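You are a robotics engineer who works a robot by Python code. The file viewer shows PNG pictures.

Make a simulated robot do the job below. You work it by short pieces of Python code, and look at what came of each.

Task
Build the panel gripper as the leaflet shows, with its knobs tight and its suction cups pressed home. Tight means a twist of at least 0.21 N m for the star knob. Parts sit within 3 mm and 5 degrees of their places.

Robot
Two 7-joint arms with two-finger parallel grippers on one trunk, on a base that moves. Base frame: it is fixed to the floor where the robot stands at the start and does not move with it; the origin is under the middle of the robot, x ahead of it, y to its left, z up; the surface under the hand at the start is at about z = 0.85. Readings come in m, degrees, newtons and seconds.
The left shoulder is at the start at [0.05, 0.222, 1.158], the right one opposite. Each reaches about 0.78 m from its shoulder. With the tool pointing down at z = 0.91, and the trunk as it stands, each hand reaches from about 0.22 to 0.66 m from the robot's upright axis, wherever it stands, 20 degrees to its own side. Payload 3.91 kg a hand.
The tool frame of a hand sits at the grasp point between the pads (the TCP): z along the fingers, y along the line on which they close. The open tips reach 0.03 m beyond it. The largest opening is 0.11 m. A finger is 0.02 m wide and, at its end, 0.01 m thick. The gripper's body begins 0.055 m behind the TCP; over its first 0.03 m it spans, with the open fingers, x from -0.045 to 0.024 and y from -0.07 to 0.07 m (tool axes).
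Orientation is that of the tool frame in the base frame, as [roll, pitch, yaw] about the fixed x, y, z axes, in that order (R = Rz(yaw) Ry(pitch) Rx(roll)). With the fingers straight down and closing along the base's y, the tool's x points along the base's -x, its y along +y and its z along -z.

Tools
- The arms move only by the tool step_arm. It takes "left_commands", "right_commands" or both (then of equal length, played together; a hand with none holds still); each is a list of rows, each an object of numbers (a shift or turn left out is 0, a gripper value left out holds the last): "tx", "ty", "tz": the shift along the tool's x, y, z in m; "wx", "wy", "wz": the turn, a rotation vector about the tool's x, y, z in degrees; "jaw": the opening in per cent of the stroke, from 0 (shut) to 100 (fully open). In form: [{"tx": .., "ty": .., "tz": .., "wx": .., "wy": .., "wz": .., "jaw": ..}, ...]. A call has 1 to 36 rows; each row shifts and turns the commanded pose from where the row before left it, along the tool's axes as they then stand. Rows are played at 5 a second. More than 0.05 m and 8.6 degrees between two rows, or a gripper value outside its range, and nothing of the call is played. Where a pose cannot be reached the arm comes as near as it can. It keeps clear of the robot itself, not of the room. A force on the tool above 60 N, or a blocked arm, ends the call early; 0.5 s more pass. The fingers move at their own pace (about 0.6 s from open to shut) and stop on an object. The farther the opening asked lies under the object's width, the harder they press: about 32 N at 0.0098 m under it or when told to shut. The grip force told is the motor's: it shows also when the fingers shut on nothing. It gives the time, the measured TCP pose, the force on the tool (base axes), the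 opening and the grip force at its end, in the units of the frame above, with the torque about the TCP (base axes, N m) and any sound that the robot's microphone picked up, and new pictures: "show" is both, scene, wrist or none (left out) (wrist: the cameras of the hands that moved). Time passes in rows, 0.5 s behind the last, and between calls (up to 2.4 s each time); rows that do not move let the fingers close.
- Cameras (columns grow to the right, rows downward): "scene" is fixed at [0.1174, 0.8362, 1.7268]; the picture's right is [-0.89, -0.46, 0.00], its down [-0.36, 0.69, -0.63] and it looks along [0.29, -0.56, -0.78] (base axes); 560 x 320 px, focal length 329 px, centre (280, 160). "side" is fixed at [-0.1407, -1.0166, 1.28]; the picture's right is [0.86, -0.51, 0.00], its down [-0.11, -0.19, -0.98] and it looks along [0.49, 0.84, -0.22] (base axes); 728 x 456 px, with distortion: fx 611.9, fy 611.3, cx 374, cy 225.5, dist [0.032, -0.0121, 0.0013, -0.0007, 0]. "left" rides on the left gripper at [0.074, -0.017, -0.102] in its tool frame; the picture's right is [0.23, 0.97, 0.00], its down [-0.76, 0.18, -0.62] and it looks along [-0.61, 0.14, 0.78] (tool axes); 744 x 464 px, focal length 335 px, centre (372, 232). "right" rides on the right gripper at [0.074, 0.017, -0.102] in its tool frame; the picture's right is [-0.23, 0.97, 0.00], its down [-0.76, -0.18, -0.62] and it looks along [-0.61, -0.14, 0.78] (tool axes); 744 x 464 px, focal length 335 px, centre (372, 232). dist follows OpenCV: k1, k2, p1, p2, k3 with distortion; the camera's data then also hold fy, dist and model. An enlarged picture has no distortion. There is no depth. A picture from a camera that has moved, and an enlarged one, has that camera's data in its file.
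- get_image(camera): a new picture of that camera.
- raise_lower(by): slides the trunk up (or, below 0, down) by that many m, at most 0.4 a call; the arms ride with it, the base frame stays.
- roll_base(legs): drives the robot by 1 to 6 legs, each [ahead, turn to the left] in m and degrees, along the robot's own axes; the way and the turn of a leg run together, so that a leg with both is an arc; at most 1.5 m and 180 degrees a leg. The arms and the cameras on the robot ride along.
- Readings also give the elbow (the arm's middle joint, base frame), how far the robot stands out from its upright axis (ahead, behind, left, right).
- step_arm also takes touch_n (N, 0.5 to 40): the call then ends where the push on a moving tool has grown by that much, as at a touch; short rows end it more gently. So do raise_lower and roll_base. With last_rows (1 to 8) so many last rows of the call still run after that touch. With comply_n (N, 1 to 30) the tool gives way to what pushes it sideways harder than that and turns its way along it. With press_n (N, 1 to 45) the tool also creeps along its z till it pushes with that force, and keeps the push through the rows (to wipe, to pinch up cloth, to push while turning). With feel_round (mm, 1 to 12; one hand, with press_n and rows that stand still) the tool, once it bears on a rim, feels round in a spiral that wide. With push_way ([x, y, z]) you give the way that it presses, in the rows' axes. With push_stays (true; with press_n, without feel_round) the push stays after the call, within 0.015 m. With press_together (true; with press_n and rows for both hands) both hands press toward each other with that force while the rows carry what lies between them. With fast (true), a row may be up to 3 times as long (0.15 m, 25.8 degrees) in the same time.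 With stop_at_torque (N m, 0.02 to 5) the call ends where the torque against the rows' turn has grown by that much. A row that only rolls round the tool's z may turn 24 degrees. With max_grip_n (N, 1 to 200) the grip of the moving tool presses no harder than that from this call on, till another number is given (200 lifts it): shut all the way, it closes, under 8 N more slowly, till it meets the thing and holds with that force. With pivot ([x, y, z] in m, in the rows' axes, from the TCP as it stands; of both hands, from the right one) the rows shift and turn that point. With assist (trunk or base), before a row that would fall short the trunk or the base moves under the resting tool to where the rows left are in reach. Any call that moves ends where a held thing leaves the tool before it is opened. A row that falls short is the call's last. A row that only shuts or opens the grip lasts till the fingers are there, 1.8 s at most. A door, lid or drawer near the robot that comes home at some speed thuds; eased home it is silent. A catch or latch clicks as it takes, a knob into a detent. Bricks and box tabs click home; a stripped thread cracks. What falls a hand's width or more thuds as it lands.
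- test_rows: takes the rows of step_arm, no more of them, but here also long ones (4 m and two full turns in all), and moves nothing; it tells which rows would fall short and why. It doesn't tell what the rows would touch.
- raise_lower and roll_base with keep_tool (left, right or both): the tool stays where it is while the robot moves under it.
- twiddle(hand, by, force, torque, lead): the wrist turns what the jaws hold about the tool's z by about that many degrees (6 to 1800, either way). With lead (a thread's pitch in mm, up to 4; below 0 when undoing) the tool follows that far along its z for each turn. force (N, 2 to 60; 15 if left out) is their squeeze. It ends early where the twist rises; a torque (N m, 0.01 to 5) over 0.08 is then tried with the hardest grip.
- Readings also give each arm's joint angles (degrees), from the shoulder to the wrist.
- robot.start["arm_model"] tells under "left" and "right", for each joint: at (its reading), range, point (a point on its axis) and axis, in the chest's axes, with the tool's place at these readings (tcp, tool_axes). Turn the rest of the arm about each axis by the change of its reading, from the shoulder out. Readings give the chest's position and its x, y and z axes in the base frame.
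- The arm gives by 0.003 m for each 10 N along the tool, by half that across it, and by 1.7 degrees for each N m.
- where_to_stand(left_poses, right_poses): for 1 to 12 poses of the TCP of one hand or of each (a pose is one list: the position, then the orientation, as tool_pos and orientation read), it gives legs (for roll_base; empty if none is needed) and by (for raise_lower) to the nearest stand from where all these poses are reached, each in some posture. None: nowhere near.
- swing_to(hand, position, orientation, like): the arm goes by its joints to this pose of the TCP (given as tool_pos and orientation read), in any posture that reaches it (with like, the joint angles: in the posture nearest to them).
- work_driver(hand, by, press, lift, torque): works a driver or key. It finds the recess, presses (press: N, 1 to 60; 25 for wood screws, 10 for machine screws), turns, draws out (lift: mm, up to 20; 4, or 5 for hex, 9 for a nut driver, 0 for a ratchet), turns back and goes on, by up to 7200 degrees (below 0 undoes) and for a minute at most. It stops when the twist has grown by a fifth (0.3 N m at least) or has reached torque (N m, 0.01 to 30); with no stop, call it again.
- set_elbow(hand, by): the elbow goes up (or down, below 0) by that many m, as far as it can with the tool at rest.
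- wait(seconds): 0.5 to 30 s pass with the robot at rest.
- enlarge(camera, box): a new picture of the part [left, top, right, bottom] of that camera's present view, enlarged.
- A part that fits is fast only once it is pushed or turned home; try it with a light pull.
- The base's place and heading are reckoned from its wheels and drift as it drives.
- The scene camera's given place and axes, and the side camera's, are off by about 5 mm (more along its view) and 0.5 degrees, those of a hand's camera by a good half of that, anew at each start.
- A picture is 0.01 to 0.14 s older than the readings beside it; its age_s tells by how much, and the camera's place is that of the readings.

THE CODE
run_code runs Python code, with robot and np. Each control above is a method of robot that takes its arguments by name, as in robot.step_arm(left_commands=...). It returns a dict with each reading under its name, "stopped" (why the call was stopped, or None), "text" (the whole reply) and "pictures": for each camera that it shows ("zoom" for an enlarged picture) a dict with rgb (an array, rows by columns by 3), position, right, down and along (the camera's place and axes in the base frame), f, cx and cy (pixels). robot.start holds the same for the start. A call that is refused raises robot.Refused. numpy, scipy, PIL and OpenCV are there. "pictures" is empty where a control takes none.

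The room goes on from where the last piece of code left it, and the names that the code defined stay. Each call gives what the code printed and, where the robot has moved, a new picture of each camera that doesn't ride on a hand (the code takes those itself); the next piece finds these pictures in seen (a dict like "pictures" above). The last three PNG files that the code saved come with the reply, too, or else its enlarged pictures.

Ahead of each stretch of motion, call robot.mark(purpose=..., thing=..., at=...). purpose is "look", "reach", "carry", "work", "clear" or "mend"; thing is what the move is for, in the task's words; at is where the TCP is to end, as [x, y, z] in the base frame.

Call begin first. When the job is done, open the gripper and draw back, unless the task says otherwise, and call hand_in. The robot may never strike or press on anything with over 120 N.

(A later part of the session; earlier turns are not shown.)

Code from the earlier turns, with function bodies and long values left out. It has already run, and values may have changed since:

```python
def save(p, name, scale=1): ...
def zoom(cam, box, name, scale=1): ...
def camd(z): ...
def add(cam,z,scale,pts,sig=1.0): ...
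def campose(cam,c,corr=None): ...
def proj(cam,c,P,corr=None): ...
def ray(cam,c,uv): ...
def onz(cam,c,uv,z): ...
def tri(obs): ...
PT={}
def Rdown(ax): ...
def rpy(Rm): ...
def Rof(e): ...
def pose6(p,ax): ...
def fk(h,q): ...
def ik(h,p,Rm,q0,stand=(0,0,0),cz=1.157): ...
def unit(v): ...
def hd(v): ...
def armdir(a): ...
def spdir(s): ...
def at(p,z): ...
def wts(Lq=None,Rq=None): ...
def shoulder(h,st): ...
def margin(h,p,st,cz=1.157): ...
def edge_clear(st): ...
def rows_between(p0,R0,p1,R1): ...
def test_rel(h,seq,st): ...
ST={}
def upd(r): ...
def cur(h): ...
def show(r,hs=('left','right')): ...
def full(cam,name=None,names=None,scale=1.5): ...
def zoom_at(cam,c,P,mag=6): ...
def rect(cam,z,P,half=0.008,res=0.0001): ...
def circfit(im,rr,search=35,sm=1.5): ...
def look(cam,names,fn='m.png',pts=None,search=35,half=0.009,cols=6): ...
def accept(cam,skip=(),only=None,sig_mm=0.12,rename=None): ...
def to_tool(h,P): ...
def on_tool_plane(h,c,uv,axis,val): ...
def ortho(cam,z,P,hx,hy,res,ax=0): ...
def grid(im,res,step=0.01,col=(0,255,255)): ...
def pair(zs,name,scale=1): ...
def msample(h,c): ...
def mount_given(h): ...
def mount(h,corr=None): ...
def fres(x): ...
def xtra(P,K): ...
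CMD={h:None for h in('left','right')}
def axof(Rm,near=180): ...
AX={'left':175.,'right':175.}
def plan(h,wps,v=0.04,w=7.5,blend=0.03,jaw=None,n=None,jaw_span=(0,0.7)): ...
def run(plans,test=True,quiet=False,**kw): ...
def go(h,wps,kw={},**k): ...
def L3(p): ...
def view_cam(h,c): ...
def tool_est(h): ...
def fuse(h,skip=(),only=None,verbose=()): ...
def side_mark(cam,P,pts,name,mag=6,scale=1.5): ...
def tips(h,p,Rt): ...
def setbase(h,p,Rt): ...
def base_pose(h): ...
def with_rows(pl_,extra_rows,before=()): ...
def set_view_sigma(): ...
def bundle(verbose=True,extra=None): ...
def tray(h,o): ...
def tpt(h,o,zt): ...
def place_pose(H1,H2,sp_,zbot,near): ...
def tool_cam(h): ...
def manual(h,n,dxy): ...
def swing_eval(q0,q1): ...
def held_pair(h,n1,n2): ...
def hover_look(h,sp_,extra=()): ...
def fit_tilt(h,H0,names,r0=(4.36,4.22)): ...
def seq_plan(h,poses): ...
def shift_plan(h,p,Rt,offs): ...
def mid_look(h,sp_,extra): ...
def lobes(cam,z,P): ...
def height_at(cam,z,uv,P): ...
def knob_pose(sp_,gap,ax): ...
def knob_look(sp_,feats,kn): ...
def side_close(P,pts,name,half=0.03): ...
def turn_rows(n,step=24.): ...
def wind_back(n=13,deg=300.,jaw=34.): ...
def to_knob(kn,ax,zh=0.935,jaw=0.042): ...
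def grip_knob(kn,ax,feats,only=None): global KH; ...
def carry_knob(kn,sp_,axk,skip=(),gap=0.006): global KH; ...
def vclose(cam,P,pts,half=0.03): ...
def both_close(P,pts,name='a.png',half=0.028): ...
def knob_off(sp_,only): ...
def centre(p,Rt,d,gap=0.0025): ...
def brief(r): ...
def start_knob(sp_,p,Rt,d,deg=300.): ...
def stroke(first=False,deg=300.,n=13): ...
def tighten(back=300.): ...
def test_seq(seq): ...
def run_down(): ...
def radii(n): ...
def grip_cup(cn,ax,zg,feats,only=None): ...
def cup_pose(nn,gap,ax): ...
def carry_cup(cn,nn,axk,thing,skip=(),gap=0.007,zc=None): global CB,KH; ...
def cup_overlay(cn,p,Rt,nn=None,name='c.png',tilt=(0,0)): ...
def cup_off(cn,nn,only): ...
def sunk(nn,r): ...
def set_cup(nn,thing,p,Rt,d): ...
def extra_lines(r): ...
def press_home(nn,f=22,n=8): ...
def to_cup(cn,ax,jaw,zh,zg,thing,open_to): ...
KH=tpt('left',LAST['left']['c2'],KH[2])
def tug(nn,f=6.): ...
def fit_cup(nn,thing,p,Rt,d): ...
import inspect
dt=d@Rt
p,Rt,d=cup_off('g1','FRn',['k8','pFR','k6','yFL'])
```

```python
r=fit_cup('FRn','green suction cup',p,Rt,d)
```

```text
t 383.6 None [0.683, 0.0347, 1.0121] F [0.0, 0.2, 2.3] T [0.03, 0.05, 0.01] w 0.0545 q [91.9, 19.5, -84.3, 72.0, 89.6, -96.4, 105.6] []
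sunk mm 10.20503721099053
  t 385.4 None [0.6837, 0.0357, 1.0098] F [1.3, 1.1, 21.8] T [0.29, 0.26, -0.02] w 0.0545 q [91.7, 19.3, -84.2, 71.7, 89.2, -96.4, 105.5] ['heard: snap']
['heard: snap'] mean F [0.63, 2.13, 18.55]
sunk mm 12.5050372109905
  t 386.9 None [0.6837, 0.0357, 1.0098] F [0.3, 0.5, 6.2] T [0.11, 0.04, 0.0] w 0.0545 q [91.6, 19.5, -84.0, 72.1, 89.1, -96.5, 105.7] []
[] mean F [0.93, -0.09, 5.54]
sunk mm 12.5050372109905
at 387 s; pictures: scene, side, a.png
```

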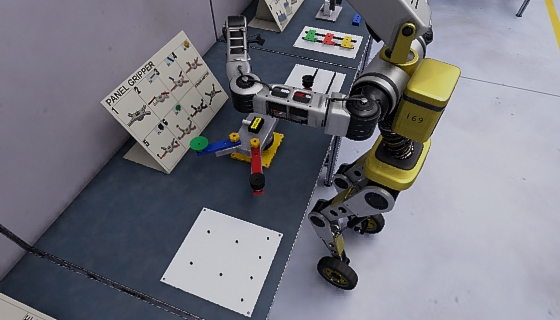

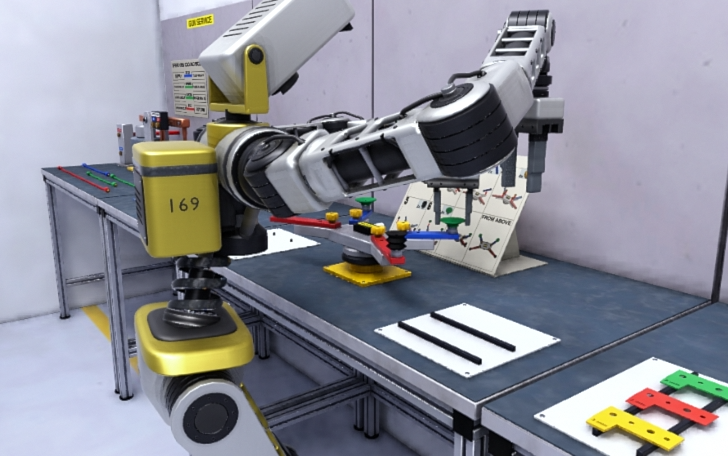

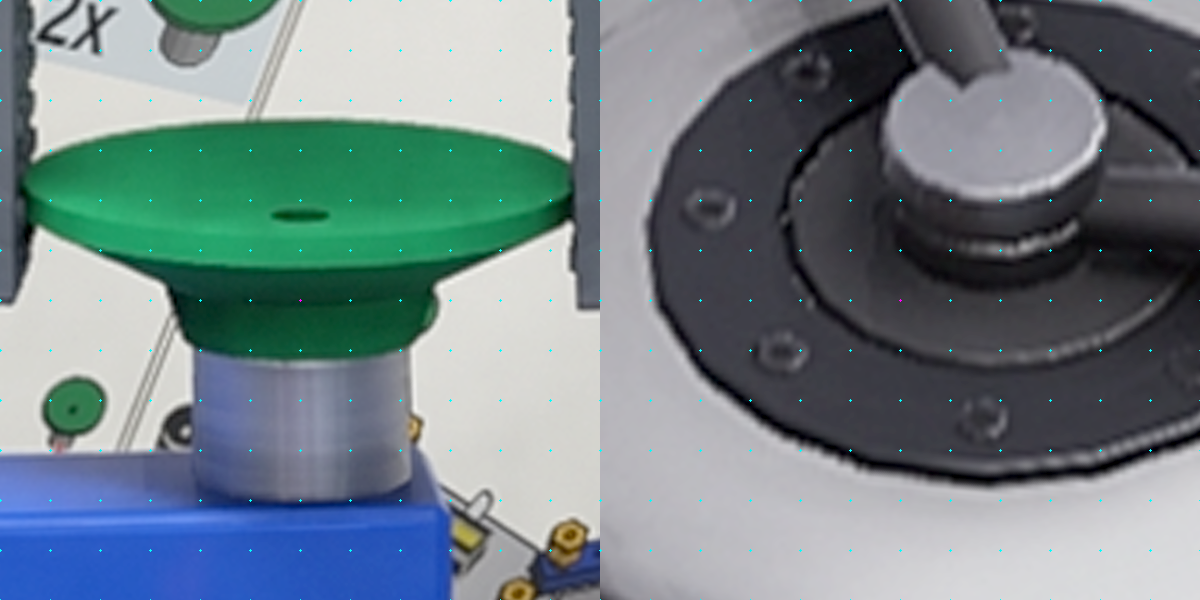

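```python
r=upd(robot.step_arm(left_commands=[{'tz':-0.002}]*3+[{},{},{}])); brief(r); extra_lines(r); print('sunk mm',sunk('FRn',r)*1000)
```

```text
t 388.2 None [0.6837, 0.0357, 1.0098] F [2.3, 0.8, -10.6] T [0.05, -0.08, 0.02] w 0.0545 q [91.6, 19.6, -83.8, 72.4, 89.1, -96.7, 105.9] []
[] mean F [2.1, 0.23, -8.43]
sunk mm 12.5050372109905
at 388 s; pictures: scene, side
```

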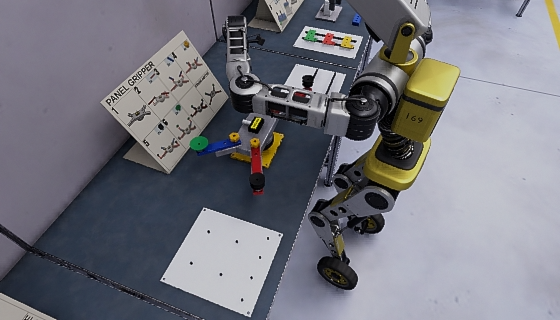

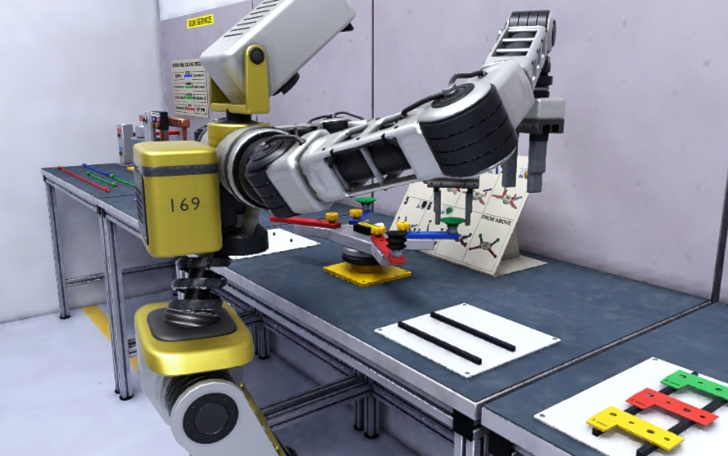

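```python
CMD['left']=None
p=np.array(ST['left_tool_pos']); ax=AX['left']; print(ax)
end=np.array([0.50,0.25,1.16])
pl=with_rows(plan('left',[(at(p,1.105),ax),(end,200.)],blend=0.03),[],before=[{'jaw':66.}])
t=robot.test_rows(left_commands=pl[0])['text']; print(len(pl[0]),t)
if 'every row is in reach' in t:
    robot.mark(purpose='clear',thing='green suction cup',at=L3(end))
    r=run({'left':pl})
```

```text
228.2
13 every row is in reach
t 392.5 stopped: None
  left [0.4997, 0.2491, 1.1637] [-179.9, 0.4, -160.1] F [0.2, 0.4, 0.3] T [0.01, -0.01, -0.02] w 0.0722 0.1 q [119.3, 67.0, -82.8, 116.2, 116.9, -114.4, 80.5]
  > left joints allow a turn about the tool's z of: [250.0, -90.0]
  > heard: pop
at 392 s; pictures: scene, side
```

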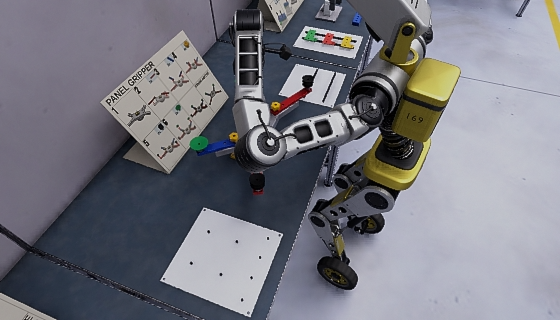

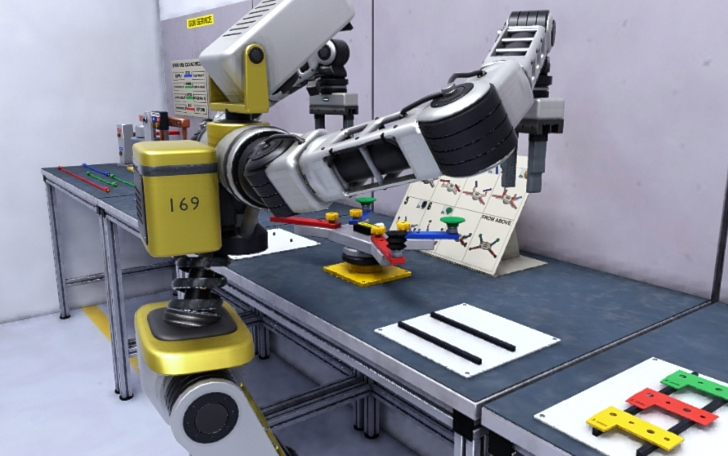

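```python
print(r['text'])
both_close(PT['FRn']+[0,0,0.006],[],'a.png',0.03)
both_close(PT['FLn']+[0,0,0.006],[],'b.png',0.03)
print({k:np.round(v,4) for k,v in PT.items() if k.endswith('n')})
```

```text
clock: 392.5
left_tool_pos: [0.4997, 0.2491, 1.1637]
left_orientation: [-179.9, 0.4, -160.1]
left_wrist_force: [0.2, 0.4, 0.3]
left_torque: [0.01, -0.01, -0.02]
left_grip_width: 0.0722
left_grip_force: 0.1
left_joint angles: [119.3, 67.0, -82.8, 116.2, 116.9, -114.4, 80.5]
left_elbow: [0.3568, 0.4654, 1.2269]
right_tool_pos: [0.4988, -0.3594, 1.1601]
right_orientation: [-179.8, -0.2, 175.1]
right_wrist_force: [-0.8, -0.5, -1.0]
right_torque: [-0.02, -0.01, 0.02]
right_grip_width: 0.0467
right_grip_force: 0.0
right_joint angles: [123.5, 65.5, -93.6, 103.9, -69.1, 112.7, -137.9]
right_elbow: [0.2778, -0.5021, 1.2371]
left joints allow a turn about the tool's z of: [250.0, -90.0]
trunk travel left (down, up): [-0.399, 0.083]
robot x, y, heading: [0.1497, -0.0076, -4.7]
stands out: [0.425, 0.293, 0.553, 0.548]
chest position: [0.1504, -0.006, 1.1573]
chest axes: [[0.9964, -0.085, -0.0001], [0.085, 0.9964, 0.0], [0.0001, 0.0, 1.0]]
heard: pop
{'b1n': array([ 0.5363, -0.2003,  0.8878]), 'b2n': array([ 0.5495, -0.3096,  0.8877]), 'r1n': array([ 0.5694, -0.141 ,  0.8877]), 'r2n': array([ 0.5826, -0.2502,  0.8878]), 'NLn': array([0.4141, 0.4003, 0.9736]), 'NRn': array([ 0.4706, -0.0652,  0.9736]), 'FLn': array([0.6436, 0.3545, 0.9735]), 'FRn': array([0.6829, 0.0354, 0.9736])}
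at 392 s; pictures: a.png, b.png
```

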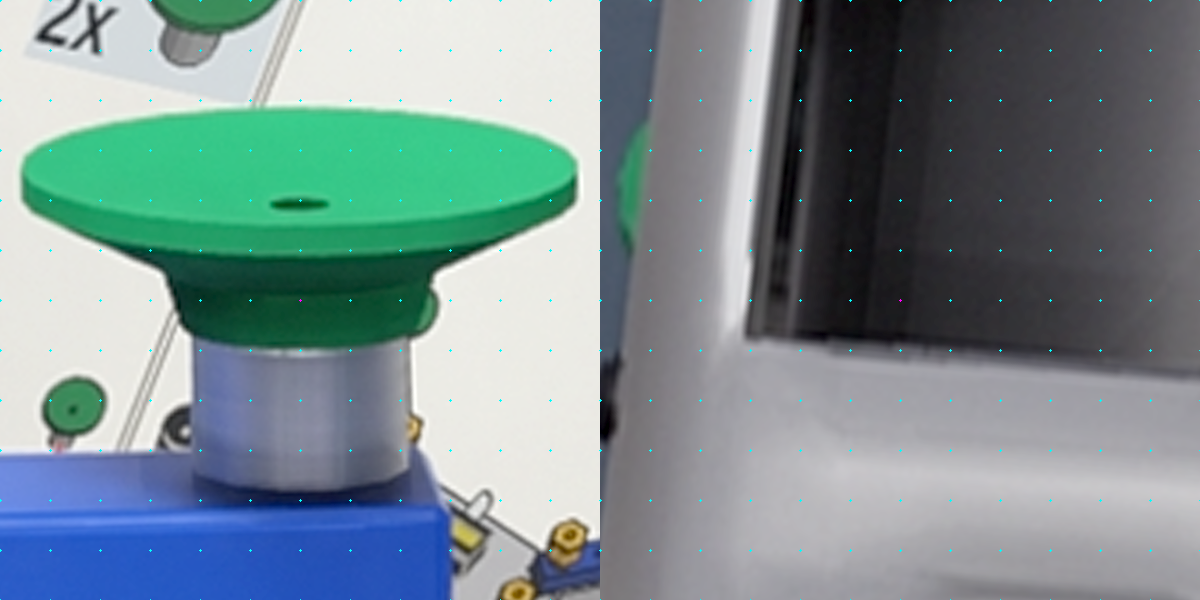

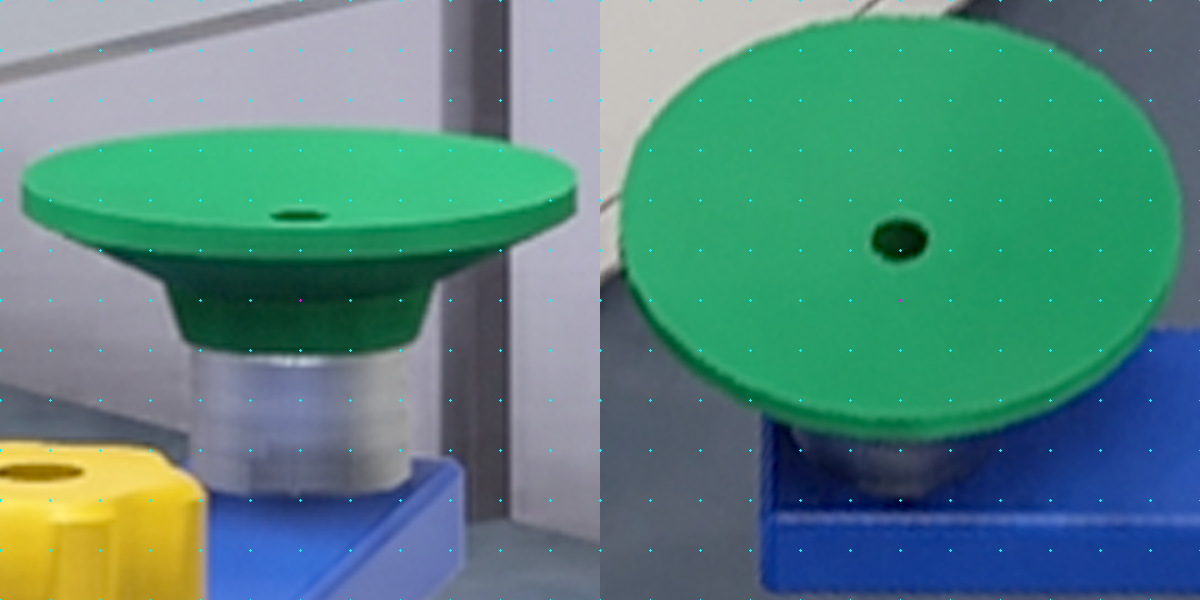

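```python
both_close(PT['NLn']+[0,0,0.012],[],'a.png',0.03)
both_close(PT['NRn']+[0,0,0.012],[],'b.png',0.03)
import types
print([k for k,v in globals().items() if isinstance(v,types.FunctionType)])
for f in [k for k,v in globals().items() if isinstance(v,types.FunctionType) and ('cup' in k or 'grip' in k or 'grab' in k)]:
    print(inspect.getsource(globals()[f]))
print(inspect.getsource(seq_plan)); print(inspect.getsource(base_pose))
```

```text
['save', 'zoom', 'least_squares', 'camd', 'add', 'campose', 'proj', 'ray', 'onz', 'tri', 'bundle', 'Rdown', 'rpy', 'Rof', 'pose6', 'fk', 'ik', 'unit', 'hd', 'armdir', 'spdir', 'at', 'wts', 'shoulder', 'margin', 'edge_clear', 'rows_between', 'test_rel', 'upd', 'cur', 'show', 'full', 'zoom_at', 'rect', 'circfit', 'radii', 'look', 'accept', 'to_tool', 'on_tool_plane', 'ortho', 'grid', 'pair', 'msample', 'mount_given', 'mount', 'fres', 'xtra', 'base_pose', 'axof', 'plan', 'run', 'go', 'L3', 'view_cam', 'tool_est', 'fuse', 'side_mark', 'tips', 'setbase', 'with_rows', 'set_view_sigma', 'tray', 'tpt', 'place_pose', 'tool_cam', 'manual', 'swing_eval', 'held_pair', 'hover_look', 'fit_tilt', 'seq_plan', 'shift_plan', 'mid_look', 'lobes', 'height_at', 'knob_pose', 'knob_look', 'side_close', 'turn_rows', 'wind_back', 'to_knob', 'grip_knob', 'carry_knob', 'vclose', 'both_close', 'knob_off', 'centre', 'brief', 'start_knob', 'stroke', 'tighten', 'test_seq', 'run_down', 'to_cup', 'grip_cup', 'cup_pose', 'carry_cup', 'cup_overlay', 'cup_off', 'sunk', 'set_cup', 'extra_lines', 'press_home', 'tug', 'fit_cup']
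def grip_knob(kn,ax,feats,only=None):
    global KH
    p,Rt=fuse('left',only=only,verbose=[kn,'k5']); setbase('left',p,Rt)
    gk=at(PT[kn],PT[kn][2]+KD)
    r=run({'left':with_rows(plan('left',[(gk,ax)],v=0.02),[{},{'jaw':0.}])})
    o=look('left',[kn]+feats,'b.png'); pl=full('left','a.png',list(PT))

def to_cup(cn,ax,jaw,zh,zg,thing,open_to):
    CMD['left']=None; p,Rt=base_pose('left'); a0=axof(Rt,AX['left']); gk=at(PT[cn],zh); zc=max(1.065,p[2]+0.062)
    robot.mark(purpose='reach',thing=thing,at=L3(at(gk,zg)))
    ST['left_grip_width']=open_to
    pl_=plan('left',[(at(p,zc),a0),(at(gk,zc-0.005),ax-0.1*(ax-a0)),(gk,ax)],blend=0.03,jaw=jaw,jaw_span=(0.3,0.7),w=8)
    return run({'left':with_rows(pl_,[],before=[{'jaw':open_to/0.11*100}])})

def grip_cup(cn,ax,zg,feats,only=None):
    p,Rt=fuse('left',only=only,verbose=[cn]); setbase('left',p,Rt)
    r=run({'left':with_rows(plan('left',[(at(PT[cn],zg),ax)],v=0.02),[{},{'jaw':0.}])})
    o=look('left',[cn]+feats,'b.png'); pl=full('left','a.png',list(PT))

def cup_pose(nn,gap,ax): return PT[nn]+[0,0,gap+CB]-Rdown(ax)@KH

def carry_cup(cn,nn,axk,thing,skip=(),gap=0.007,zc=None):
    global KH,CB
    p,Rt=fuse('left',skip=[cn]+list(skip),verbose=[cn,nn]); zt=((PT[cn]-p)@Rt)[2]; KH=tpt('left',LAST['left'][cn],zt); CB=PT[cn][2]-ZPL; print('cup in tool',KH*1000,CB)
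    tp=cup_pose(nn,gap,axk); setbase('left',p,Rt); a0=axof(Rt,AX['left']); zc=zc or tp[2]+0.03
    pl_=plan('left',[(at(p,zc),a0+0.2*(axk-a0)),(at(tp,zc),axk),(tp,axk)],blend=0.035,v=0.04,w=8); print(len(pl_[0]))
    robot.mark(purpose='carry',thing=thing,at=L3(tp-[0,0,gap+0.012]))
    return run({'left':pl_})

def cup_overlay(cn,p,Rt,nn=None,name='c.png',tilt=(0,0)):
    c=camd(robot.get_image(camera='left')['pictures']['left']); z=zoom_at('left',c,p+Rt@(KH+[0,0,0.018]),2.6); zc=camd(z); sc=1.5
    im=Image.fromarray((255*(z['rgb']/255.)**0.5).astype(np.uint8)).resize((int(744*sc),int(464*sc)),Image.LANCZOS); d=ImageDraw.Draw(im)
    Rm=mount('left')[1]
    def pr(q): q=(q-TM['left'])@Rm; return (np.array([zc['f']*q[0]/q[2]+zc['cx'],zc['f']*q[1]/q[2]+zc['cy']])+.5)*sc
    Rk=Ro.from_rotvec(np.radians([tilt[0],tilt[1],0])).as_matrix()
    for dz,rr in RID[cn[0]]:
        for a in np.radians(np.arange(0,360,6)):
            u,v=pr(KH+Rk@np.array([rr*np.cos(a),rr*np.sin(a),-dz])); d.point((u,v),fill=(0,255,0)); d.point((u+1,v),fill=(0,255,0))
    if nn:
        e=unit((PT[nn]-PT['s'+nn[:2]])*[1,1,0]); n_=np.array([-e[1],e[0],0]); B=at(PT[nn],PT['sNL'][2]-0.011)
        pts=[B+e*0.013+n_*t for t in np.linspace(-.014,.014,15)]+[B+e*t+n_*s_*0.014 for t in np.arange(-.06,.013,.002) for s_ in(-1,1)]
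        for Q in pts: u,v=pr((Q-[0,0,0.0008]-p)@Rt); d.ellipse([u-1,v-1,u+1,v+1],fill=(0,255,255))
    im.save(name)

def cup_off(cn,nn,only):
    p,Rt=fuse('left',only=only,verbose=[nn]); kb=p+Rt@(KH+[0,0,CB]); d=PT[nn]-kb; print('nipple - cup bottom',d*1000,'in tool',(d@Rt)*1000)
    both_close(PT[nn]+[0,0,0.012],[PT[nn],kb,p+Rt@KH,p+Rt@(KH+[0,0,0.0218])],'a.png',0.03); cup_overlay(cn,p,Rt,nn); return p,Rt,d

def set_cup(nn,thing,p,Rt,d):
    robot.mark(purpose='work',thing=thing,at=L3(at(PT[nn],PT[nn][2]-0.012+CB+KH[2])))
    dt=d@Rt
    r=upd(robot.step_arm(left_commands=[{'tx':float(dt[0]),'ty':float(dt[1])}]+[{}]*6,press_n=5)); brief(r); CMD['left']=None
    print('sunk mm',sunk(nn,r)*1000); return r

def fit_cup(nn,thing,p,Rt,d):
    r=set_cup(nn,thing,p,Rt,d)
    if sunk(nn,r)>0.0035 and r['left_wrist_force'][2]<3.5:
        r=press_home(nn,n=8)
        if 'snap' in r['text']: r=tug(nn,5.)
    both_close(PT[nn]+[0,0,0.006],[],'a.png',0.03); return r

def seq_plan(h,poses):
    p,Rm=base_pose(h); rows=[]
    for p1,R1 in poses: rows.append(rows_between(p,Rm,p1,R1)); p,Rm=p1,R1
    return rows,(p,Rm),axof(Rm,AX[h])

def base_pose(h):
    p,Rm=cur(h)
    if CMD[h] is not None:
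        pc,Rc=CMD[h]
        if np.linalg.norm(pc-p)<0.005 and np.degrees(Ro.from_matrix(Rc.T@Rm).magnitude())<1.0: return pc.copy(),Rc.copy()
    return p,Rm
at 392 s; pictures: a.png, b.png
```

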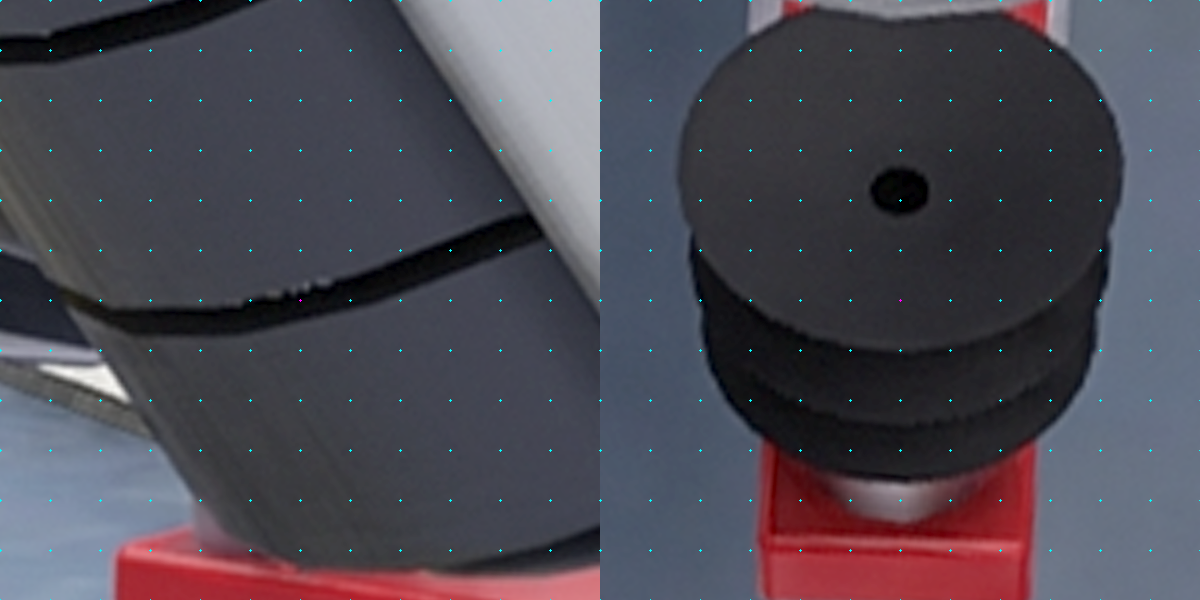

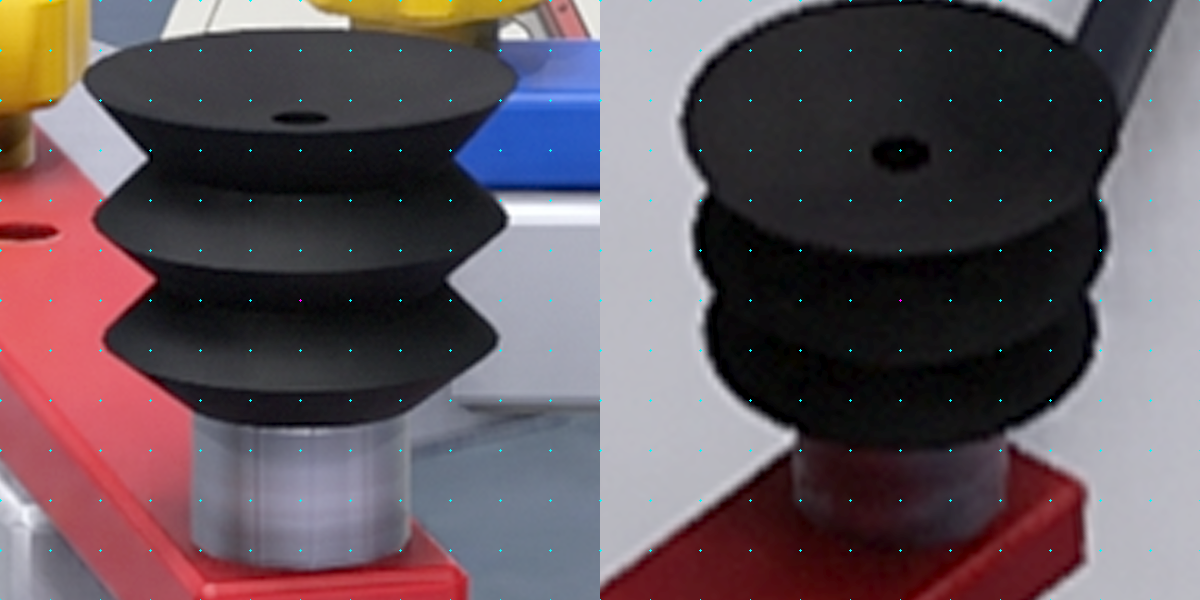

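```python
PT['g1']=PT['FRn']+[0,0,-0.012+CB+0.0011]; print(PT['g1'])
ax=228.2; gk=PT['g1']-Rdown(ax)@KH; print(gk)
CMD['left']=None
pl=plan('left',[(at(gk,1.095),ax-2),(at(gk,1.036),ax)],blend=0.04)
robot.mark(purpose='mend',thing='green suction cup',at=L3(gk))
r=run({'left':pl})
o=look('left',['k8','pFR','k6','yFL','g1'],'b.png')
pl=full('left','a.png',['k8','pFR','k6','yFL','g1'])
```

```text
[0.6829 0.0354 0.9885]
[0.6835 0.0356 1.0114]
t 395.0 stopped: None
  left [0.6843, 0.036, 1.0354] [179.7, -0.4, -131.7] F [-0.1, 0.1, -0.2] T [-0.03, -0.03, 0.03] w 0.0722 0.0 q [102.3, 18.6, -97.2, 69.8, 102.5, -91.3, 103.7]
  > left joints allow a turn about the tool's z of: [270.0, -70.0]
k8 d [0.55 0.27] r 4.35 s 5.89
pFR d [0.65 0.17] r 2.55 s 5.04
k6 d [0.4 0.8] r 4.32 s 5.49
yFL d [0.43 0.43] r 3.6 s 4.7
g1 d [0.97 0.23] r 2.95 s 5.79
at 395 s; pictures: scene, side, b.png, a.png
```

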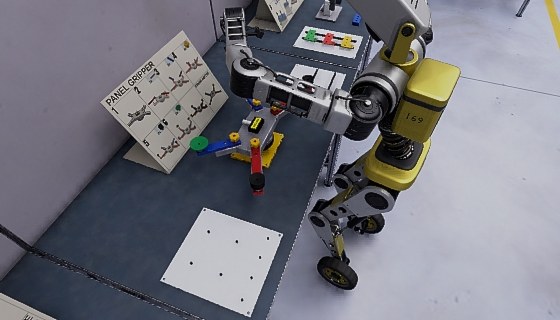

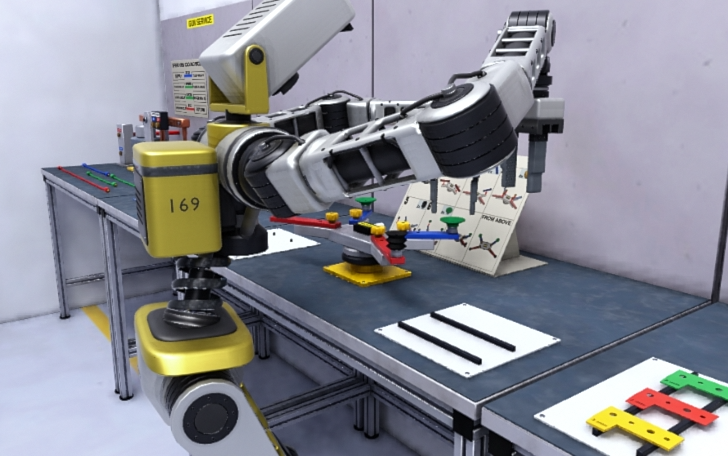

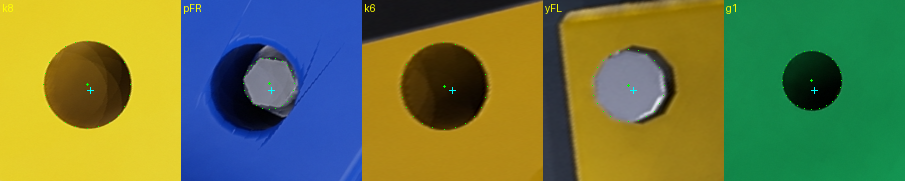

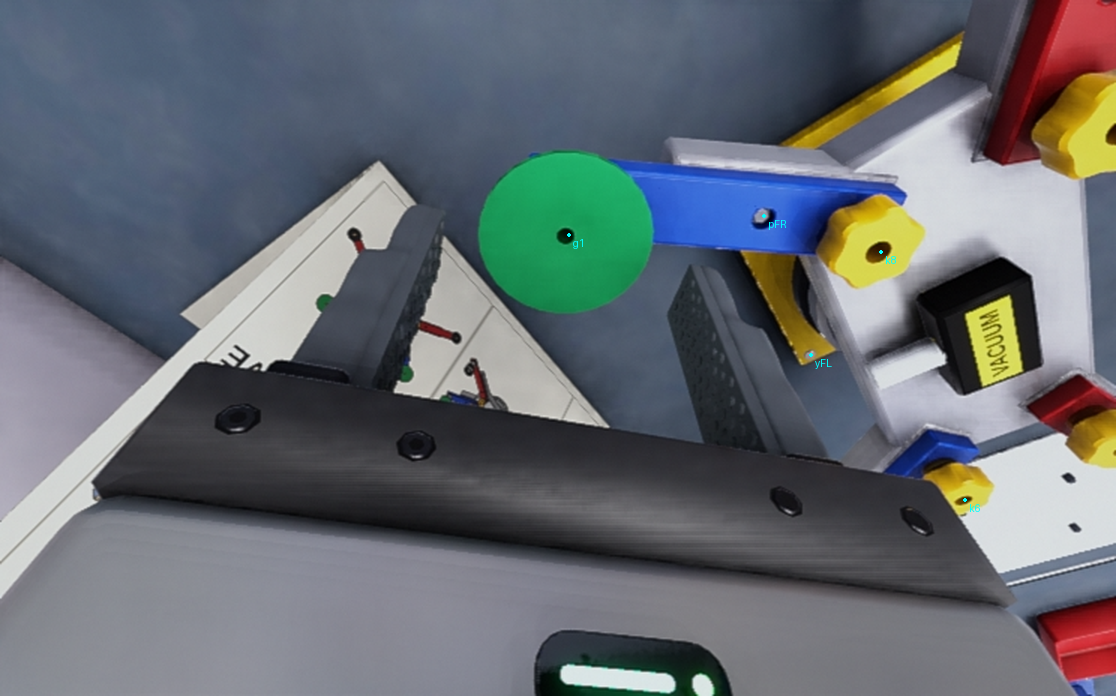

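```python
p,Rt=fuse('left',only=['k8','pFR','k6','yFL'],verbose=['g1']); setbase('left',p,Rt)
print(p,gk)
r=run({'left':with_rows(plan('left',[(gk,ax)],v=0.02),[{},{'jaw':0.}])})
knob_look('FR',['k8','pFR','k6','yFL'],'g1')
both_close(PT['FRn']+[0,0,0.006],[],'a.png',0.03)
```

```text
rms/sig 66.19 left [-2.1 -0.6 -2.5] [-0.69  0.14 -0.35] | right [-0.8  0.3 -2.8] [-0.18 -0.03 -0.05]
 view ('left', 395.0) [-0.87  0.19 -0.71] [-0.1   0.07  0.  ]
big ('side', 0.0) g1 [40.1 34.7]
big ('left', 0.0) g1 [-99.6 -32. ]
big ('scene', 0.0) g1 [ 38.2 -55.6]
big ('left', 49.7) kFR [-0.2  3. ]
big ('left', 49.7) k3 [-3.3 -2.2]
big ('left', 49.7) g1 [  79.1 -473.9]
big ('scene', 0.0) g1 [ 165.3 -245.2]
big ('left', 151.6) c1 [ 0.3 -5.7]
big ('left', 151.6) g1 [-594.9   -9.6]
big ('left', 153.4) g1 [-615.2  -14.6]
big ('left', 267.6) g1 [220.  603.9]
big ('left', 322.3) g1 [388.9 552.3]
big ('left', 324.5) g1 [465.7 519.6]
big ('left', 337.3) g1 [ 69.5 459.4]
big ('left', 339.4) g1 [142.1 429.1]
big ('left', 373.5) g1 [-547.3  -20.6]
g1 [0.3708 0.5411 0.8781]
tool est [0.6848 0.0359 1.0352] [ 179.67   -0.6  -131.74] read [0.6843 0.036  1.0354] cmd [0.6835 0.0356 1.036 ]
[0.6848 0.0359 1.0352] [0.6835 0.0356 1.0114]
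t 396.8 stopped: None
  left [0.6835, 0.0349, 1.0122] [-179.9, 0.4, -131.8] F [-0.3, 0.0, 0.7] T [0.0, 0.0, -0.01] w 0.0542 32.3 q [100.3, 19.1, -97.9, 72.1, 100.2, -88.8, 105.3]
  > left joints allow a turn about the tool's z of: [270.0, -70.0]
k8 d [-0.6 -0.3] r 4.32 s 5.71
pFR d [-0.52 -0.08] r 2.62 s 5.07
k6 d [-1.15  0.35] r 4.35 s 5.3
yFL d [-0.9   0.75] r 3.6 s 4.64
g1 d [0.97 1.43] r 2.95 s 5.44
knob in tool [-1.0761  0.5247 22.8771]
at 397 s; pictures: scene, side, b.png, a.png
```

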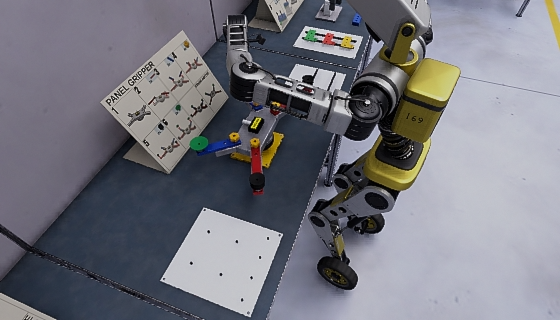

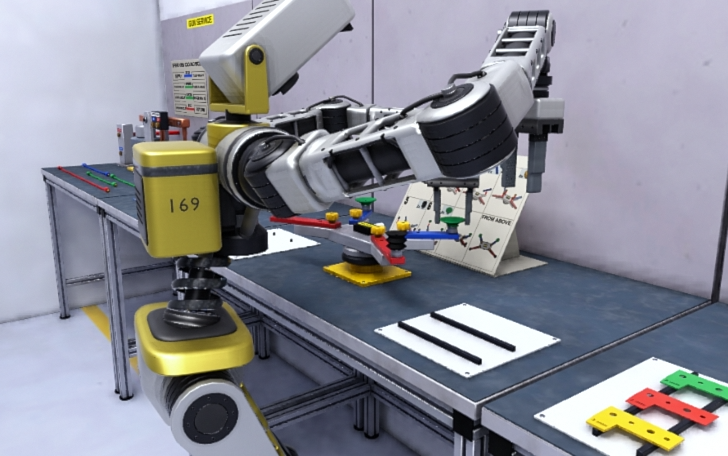

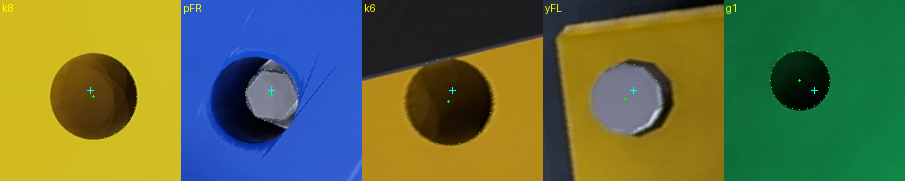

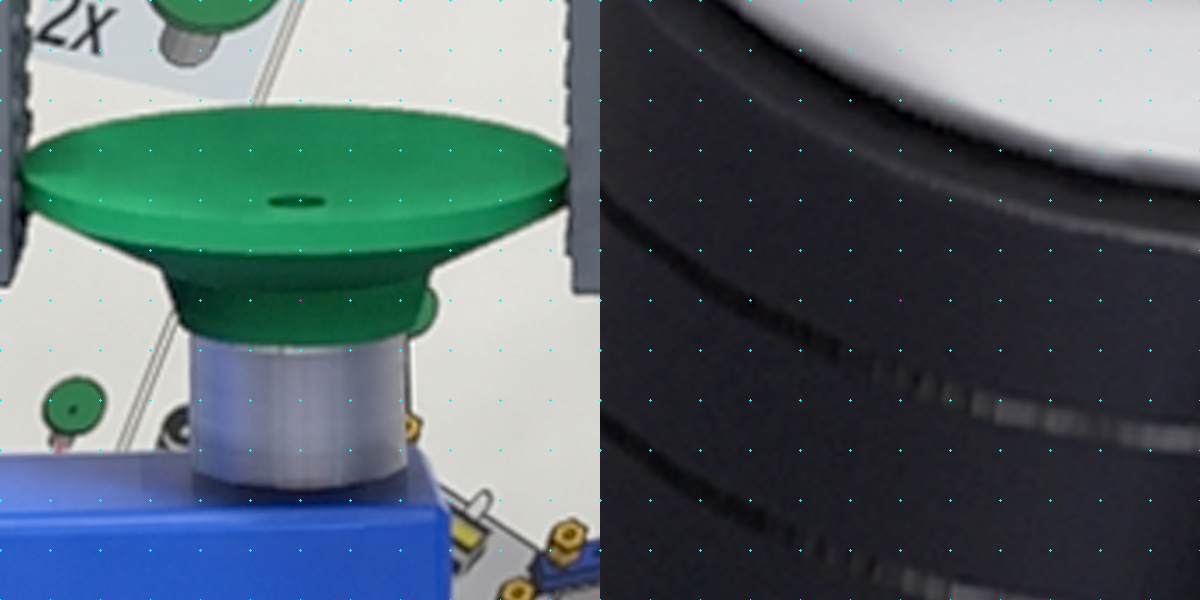

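```python
KH=np.array([-0.0008,0.0005,0.0232])
robot.mark(purpose='mend',thing='green suction cup',at=L3(np.array(ST['left_tool_pos'])+[0,0,0.012]))
r=upd(robot.step_arm(left_commands=[{'tz':-0.003},{'tz':-0.005},{'tz':-0.004}])); brief(r); extra_lines(r); CMD['left']=None
knob_look('FR',['k8','pFR','k6','yFL'],'g1')
p,Rt,d=cup_off('g1','FRn',['k8','pFR','k6','yFL'])
```

```text
t 397.7 None [0.6811, 0.037, 1.0237] F [1.3, 0.5, 0.0] T [-0.01, 0.03, 0.02] w 0.0542 q [101.3, 19.4, -97.3, 72.1, 100.7, -90.1, 105.3] []
[] mean F None
k8 d [1.13 0.23] r 4.35 s 5.78
pFR d [1.43 0.15] r 2.65 s 5.01
k6 d [0.75 1.67] r 4.35 s 5.27
yFL d [1.33 1.17] r 3.6 s 4.59
g1 d [0.25 0.4 ] r 2.98 s 5.46
knob in tool [-1.2626  0.5787 23.2   ]
rms/sig 2.36 left [-1.8 -0.4 -1.9] [-0.4   0.1  -0.25] | right [-0.7 -0.4 -2.4] [-0.11 -0.08 -0.03]
 view ('left', 397.7) [-1.01 -0.01 -0.08] [-0.05  0.01 -0.03]
big ('left', 0.0) g1 [-2.7 -0.9]
big ('left', 49.7) g1 [  1.9 -12. ]
big ('scene', 0.0) g1 [ 4.6 -8.1]
big ('left', 151.6) g1 [-17.2   0. ]
big ('left', 153.4) g1 [-18.5  -0.1]
big ('left', 267.6) g1 [-5.  25.6]
big ('left', 322.3) g1 [14.3 21.1]
big ('left', 324.5) g1 [15.6 21.3]
big ('left', 337.3) g1 [ 0.1 18.6]
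big ('left', 339.4) g1 [-0.6 19.8]
big ('left', 373.5) g1 [-17.6   0. ]
FRn [0.6829 0.0354 0.9736]
tool est [0.6822 0.0366 1.0238] [-179.95    0.45 -131.72] read [0.6811 0.037  1.0237] cmd None
nipple - cup bottom [ 0.3097 -2.3431 -1.2115] in tool [ 1.5523 -1.7893  1.201 ]
at 398 s; pictures: scene, side, b.png, a.png, c.png
```

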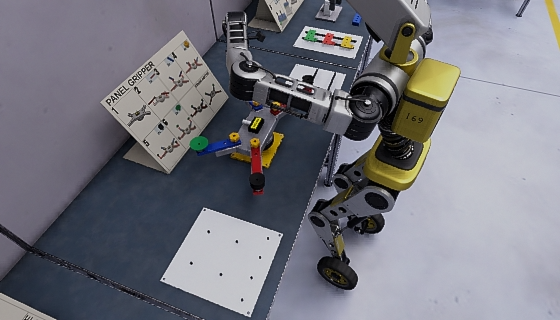

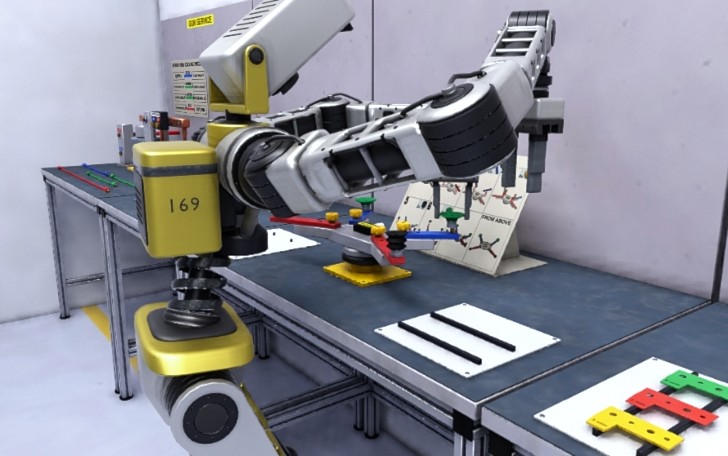

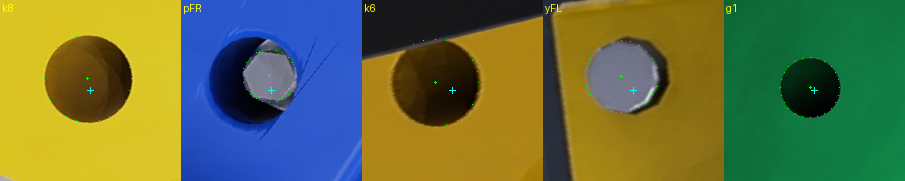

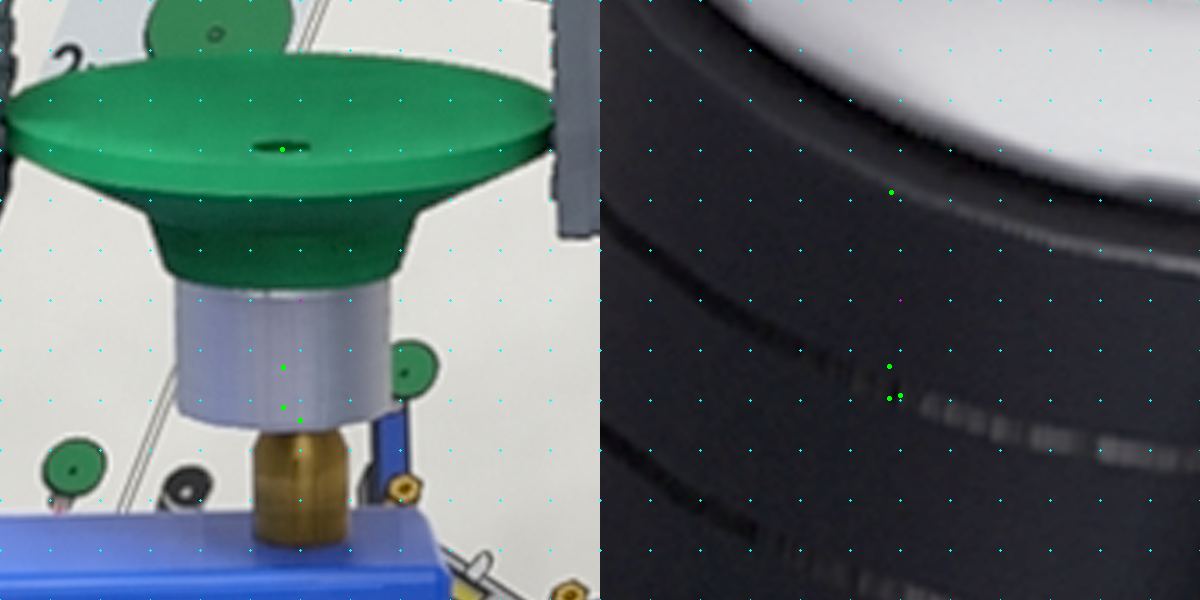

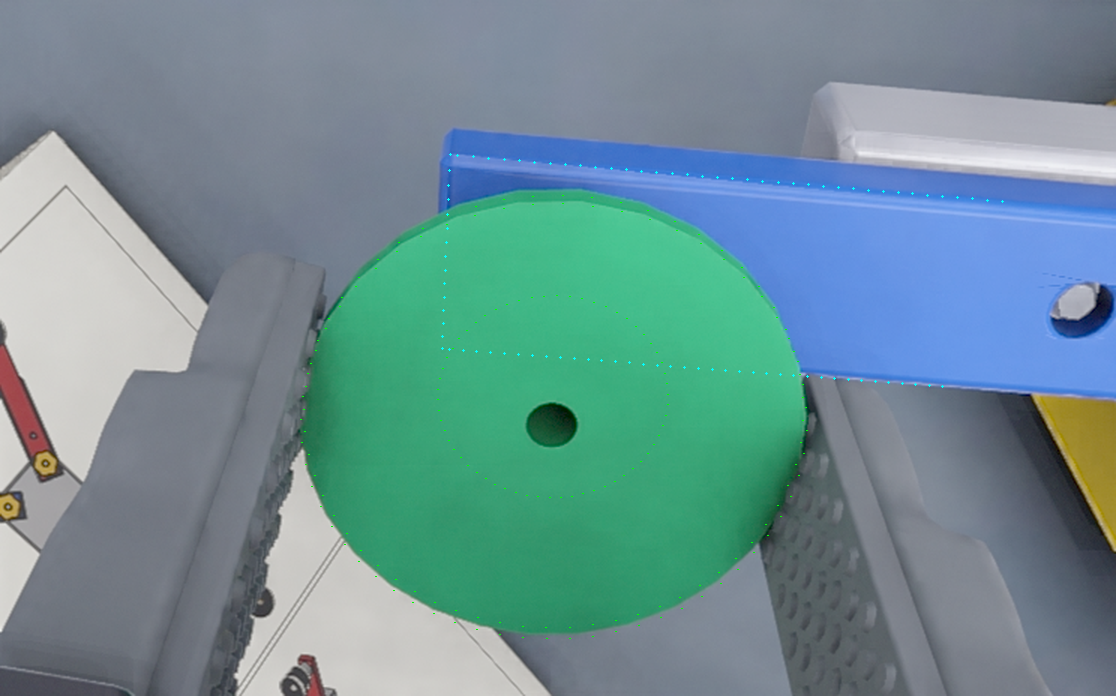

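```python
KH=np.array([-0.0010,0.0005,0.0229])
kb=p+Rt@(KH+[0,0,CB]); dt=(PT['FRn']-kb)@Rt; print(dt*1000)
r=upd(robot.step_arm(left_commands=[{'tx':float(dt[0]),'ty':float(dt[1])}])); brief(r); CMD['left']=None
knob_look('FR',['k8','pFR','k6','yFL'],'g1')
p,Rt,d=cup_off('g1','FRn',['k8','pFR','k6','yFL'])
```

```text
[ 1.7523 -1.7893  1.501 ]
  t 398.3 None [0.6809, 0.0332, 1.0241] F [-0.4, -0.5, -0.7] T [0.0, -0.03, 0.01] w 0.0542 q [101.2, 18.8, -97.2, 71.5, 100.7, -90.2, 105.2] []
k8 d [-1.38 -1.35] r 4.35 s 5.79
pFR d [-1.43 -1.27] r 2.58 s 5.03
k6 d [-1.48 -1.4 ] r 4.3 s 5.21
yFL d [-1.4  -1.02] r 3.6 s 4.66
g1 d [-0.33 -0.73] r 2.95 s 5.33
knob in tool [-0.2465  0.2608 22.9   ]
rms/sig 0.3 left [-1.7 -0.4 -1.9] [-0.4   0.09 -0.24] | right [-0.8 -0.4 -2.5] [-0.11 -0.08 -0.02]
 view ('left', 398.3) [1.39 1.01 0.26] [-0.04  0.03 -0.02]
FRn [0.6829 0.0353 0.9736]
tool est [0.6825 0.0334 1.0239] [-179.99    0.45 -131.76] read [0.6809 0.0332 1.0241] cmd None
nipple - cup bottom [-0.1684  0.5877 -1.5836] in tool [-0.3138  0.5174  1.586 ]
at 398 s; pictures: scene, side, b.png, a.png, c.png
```

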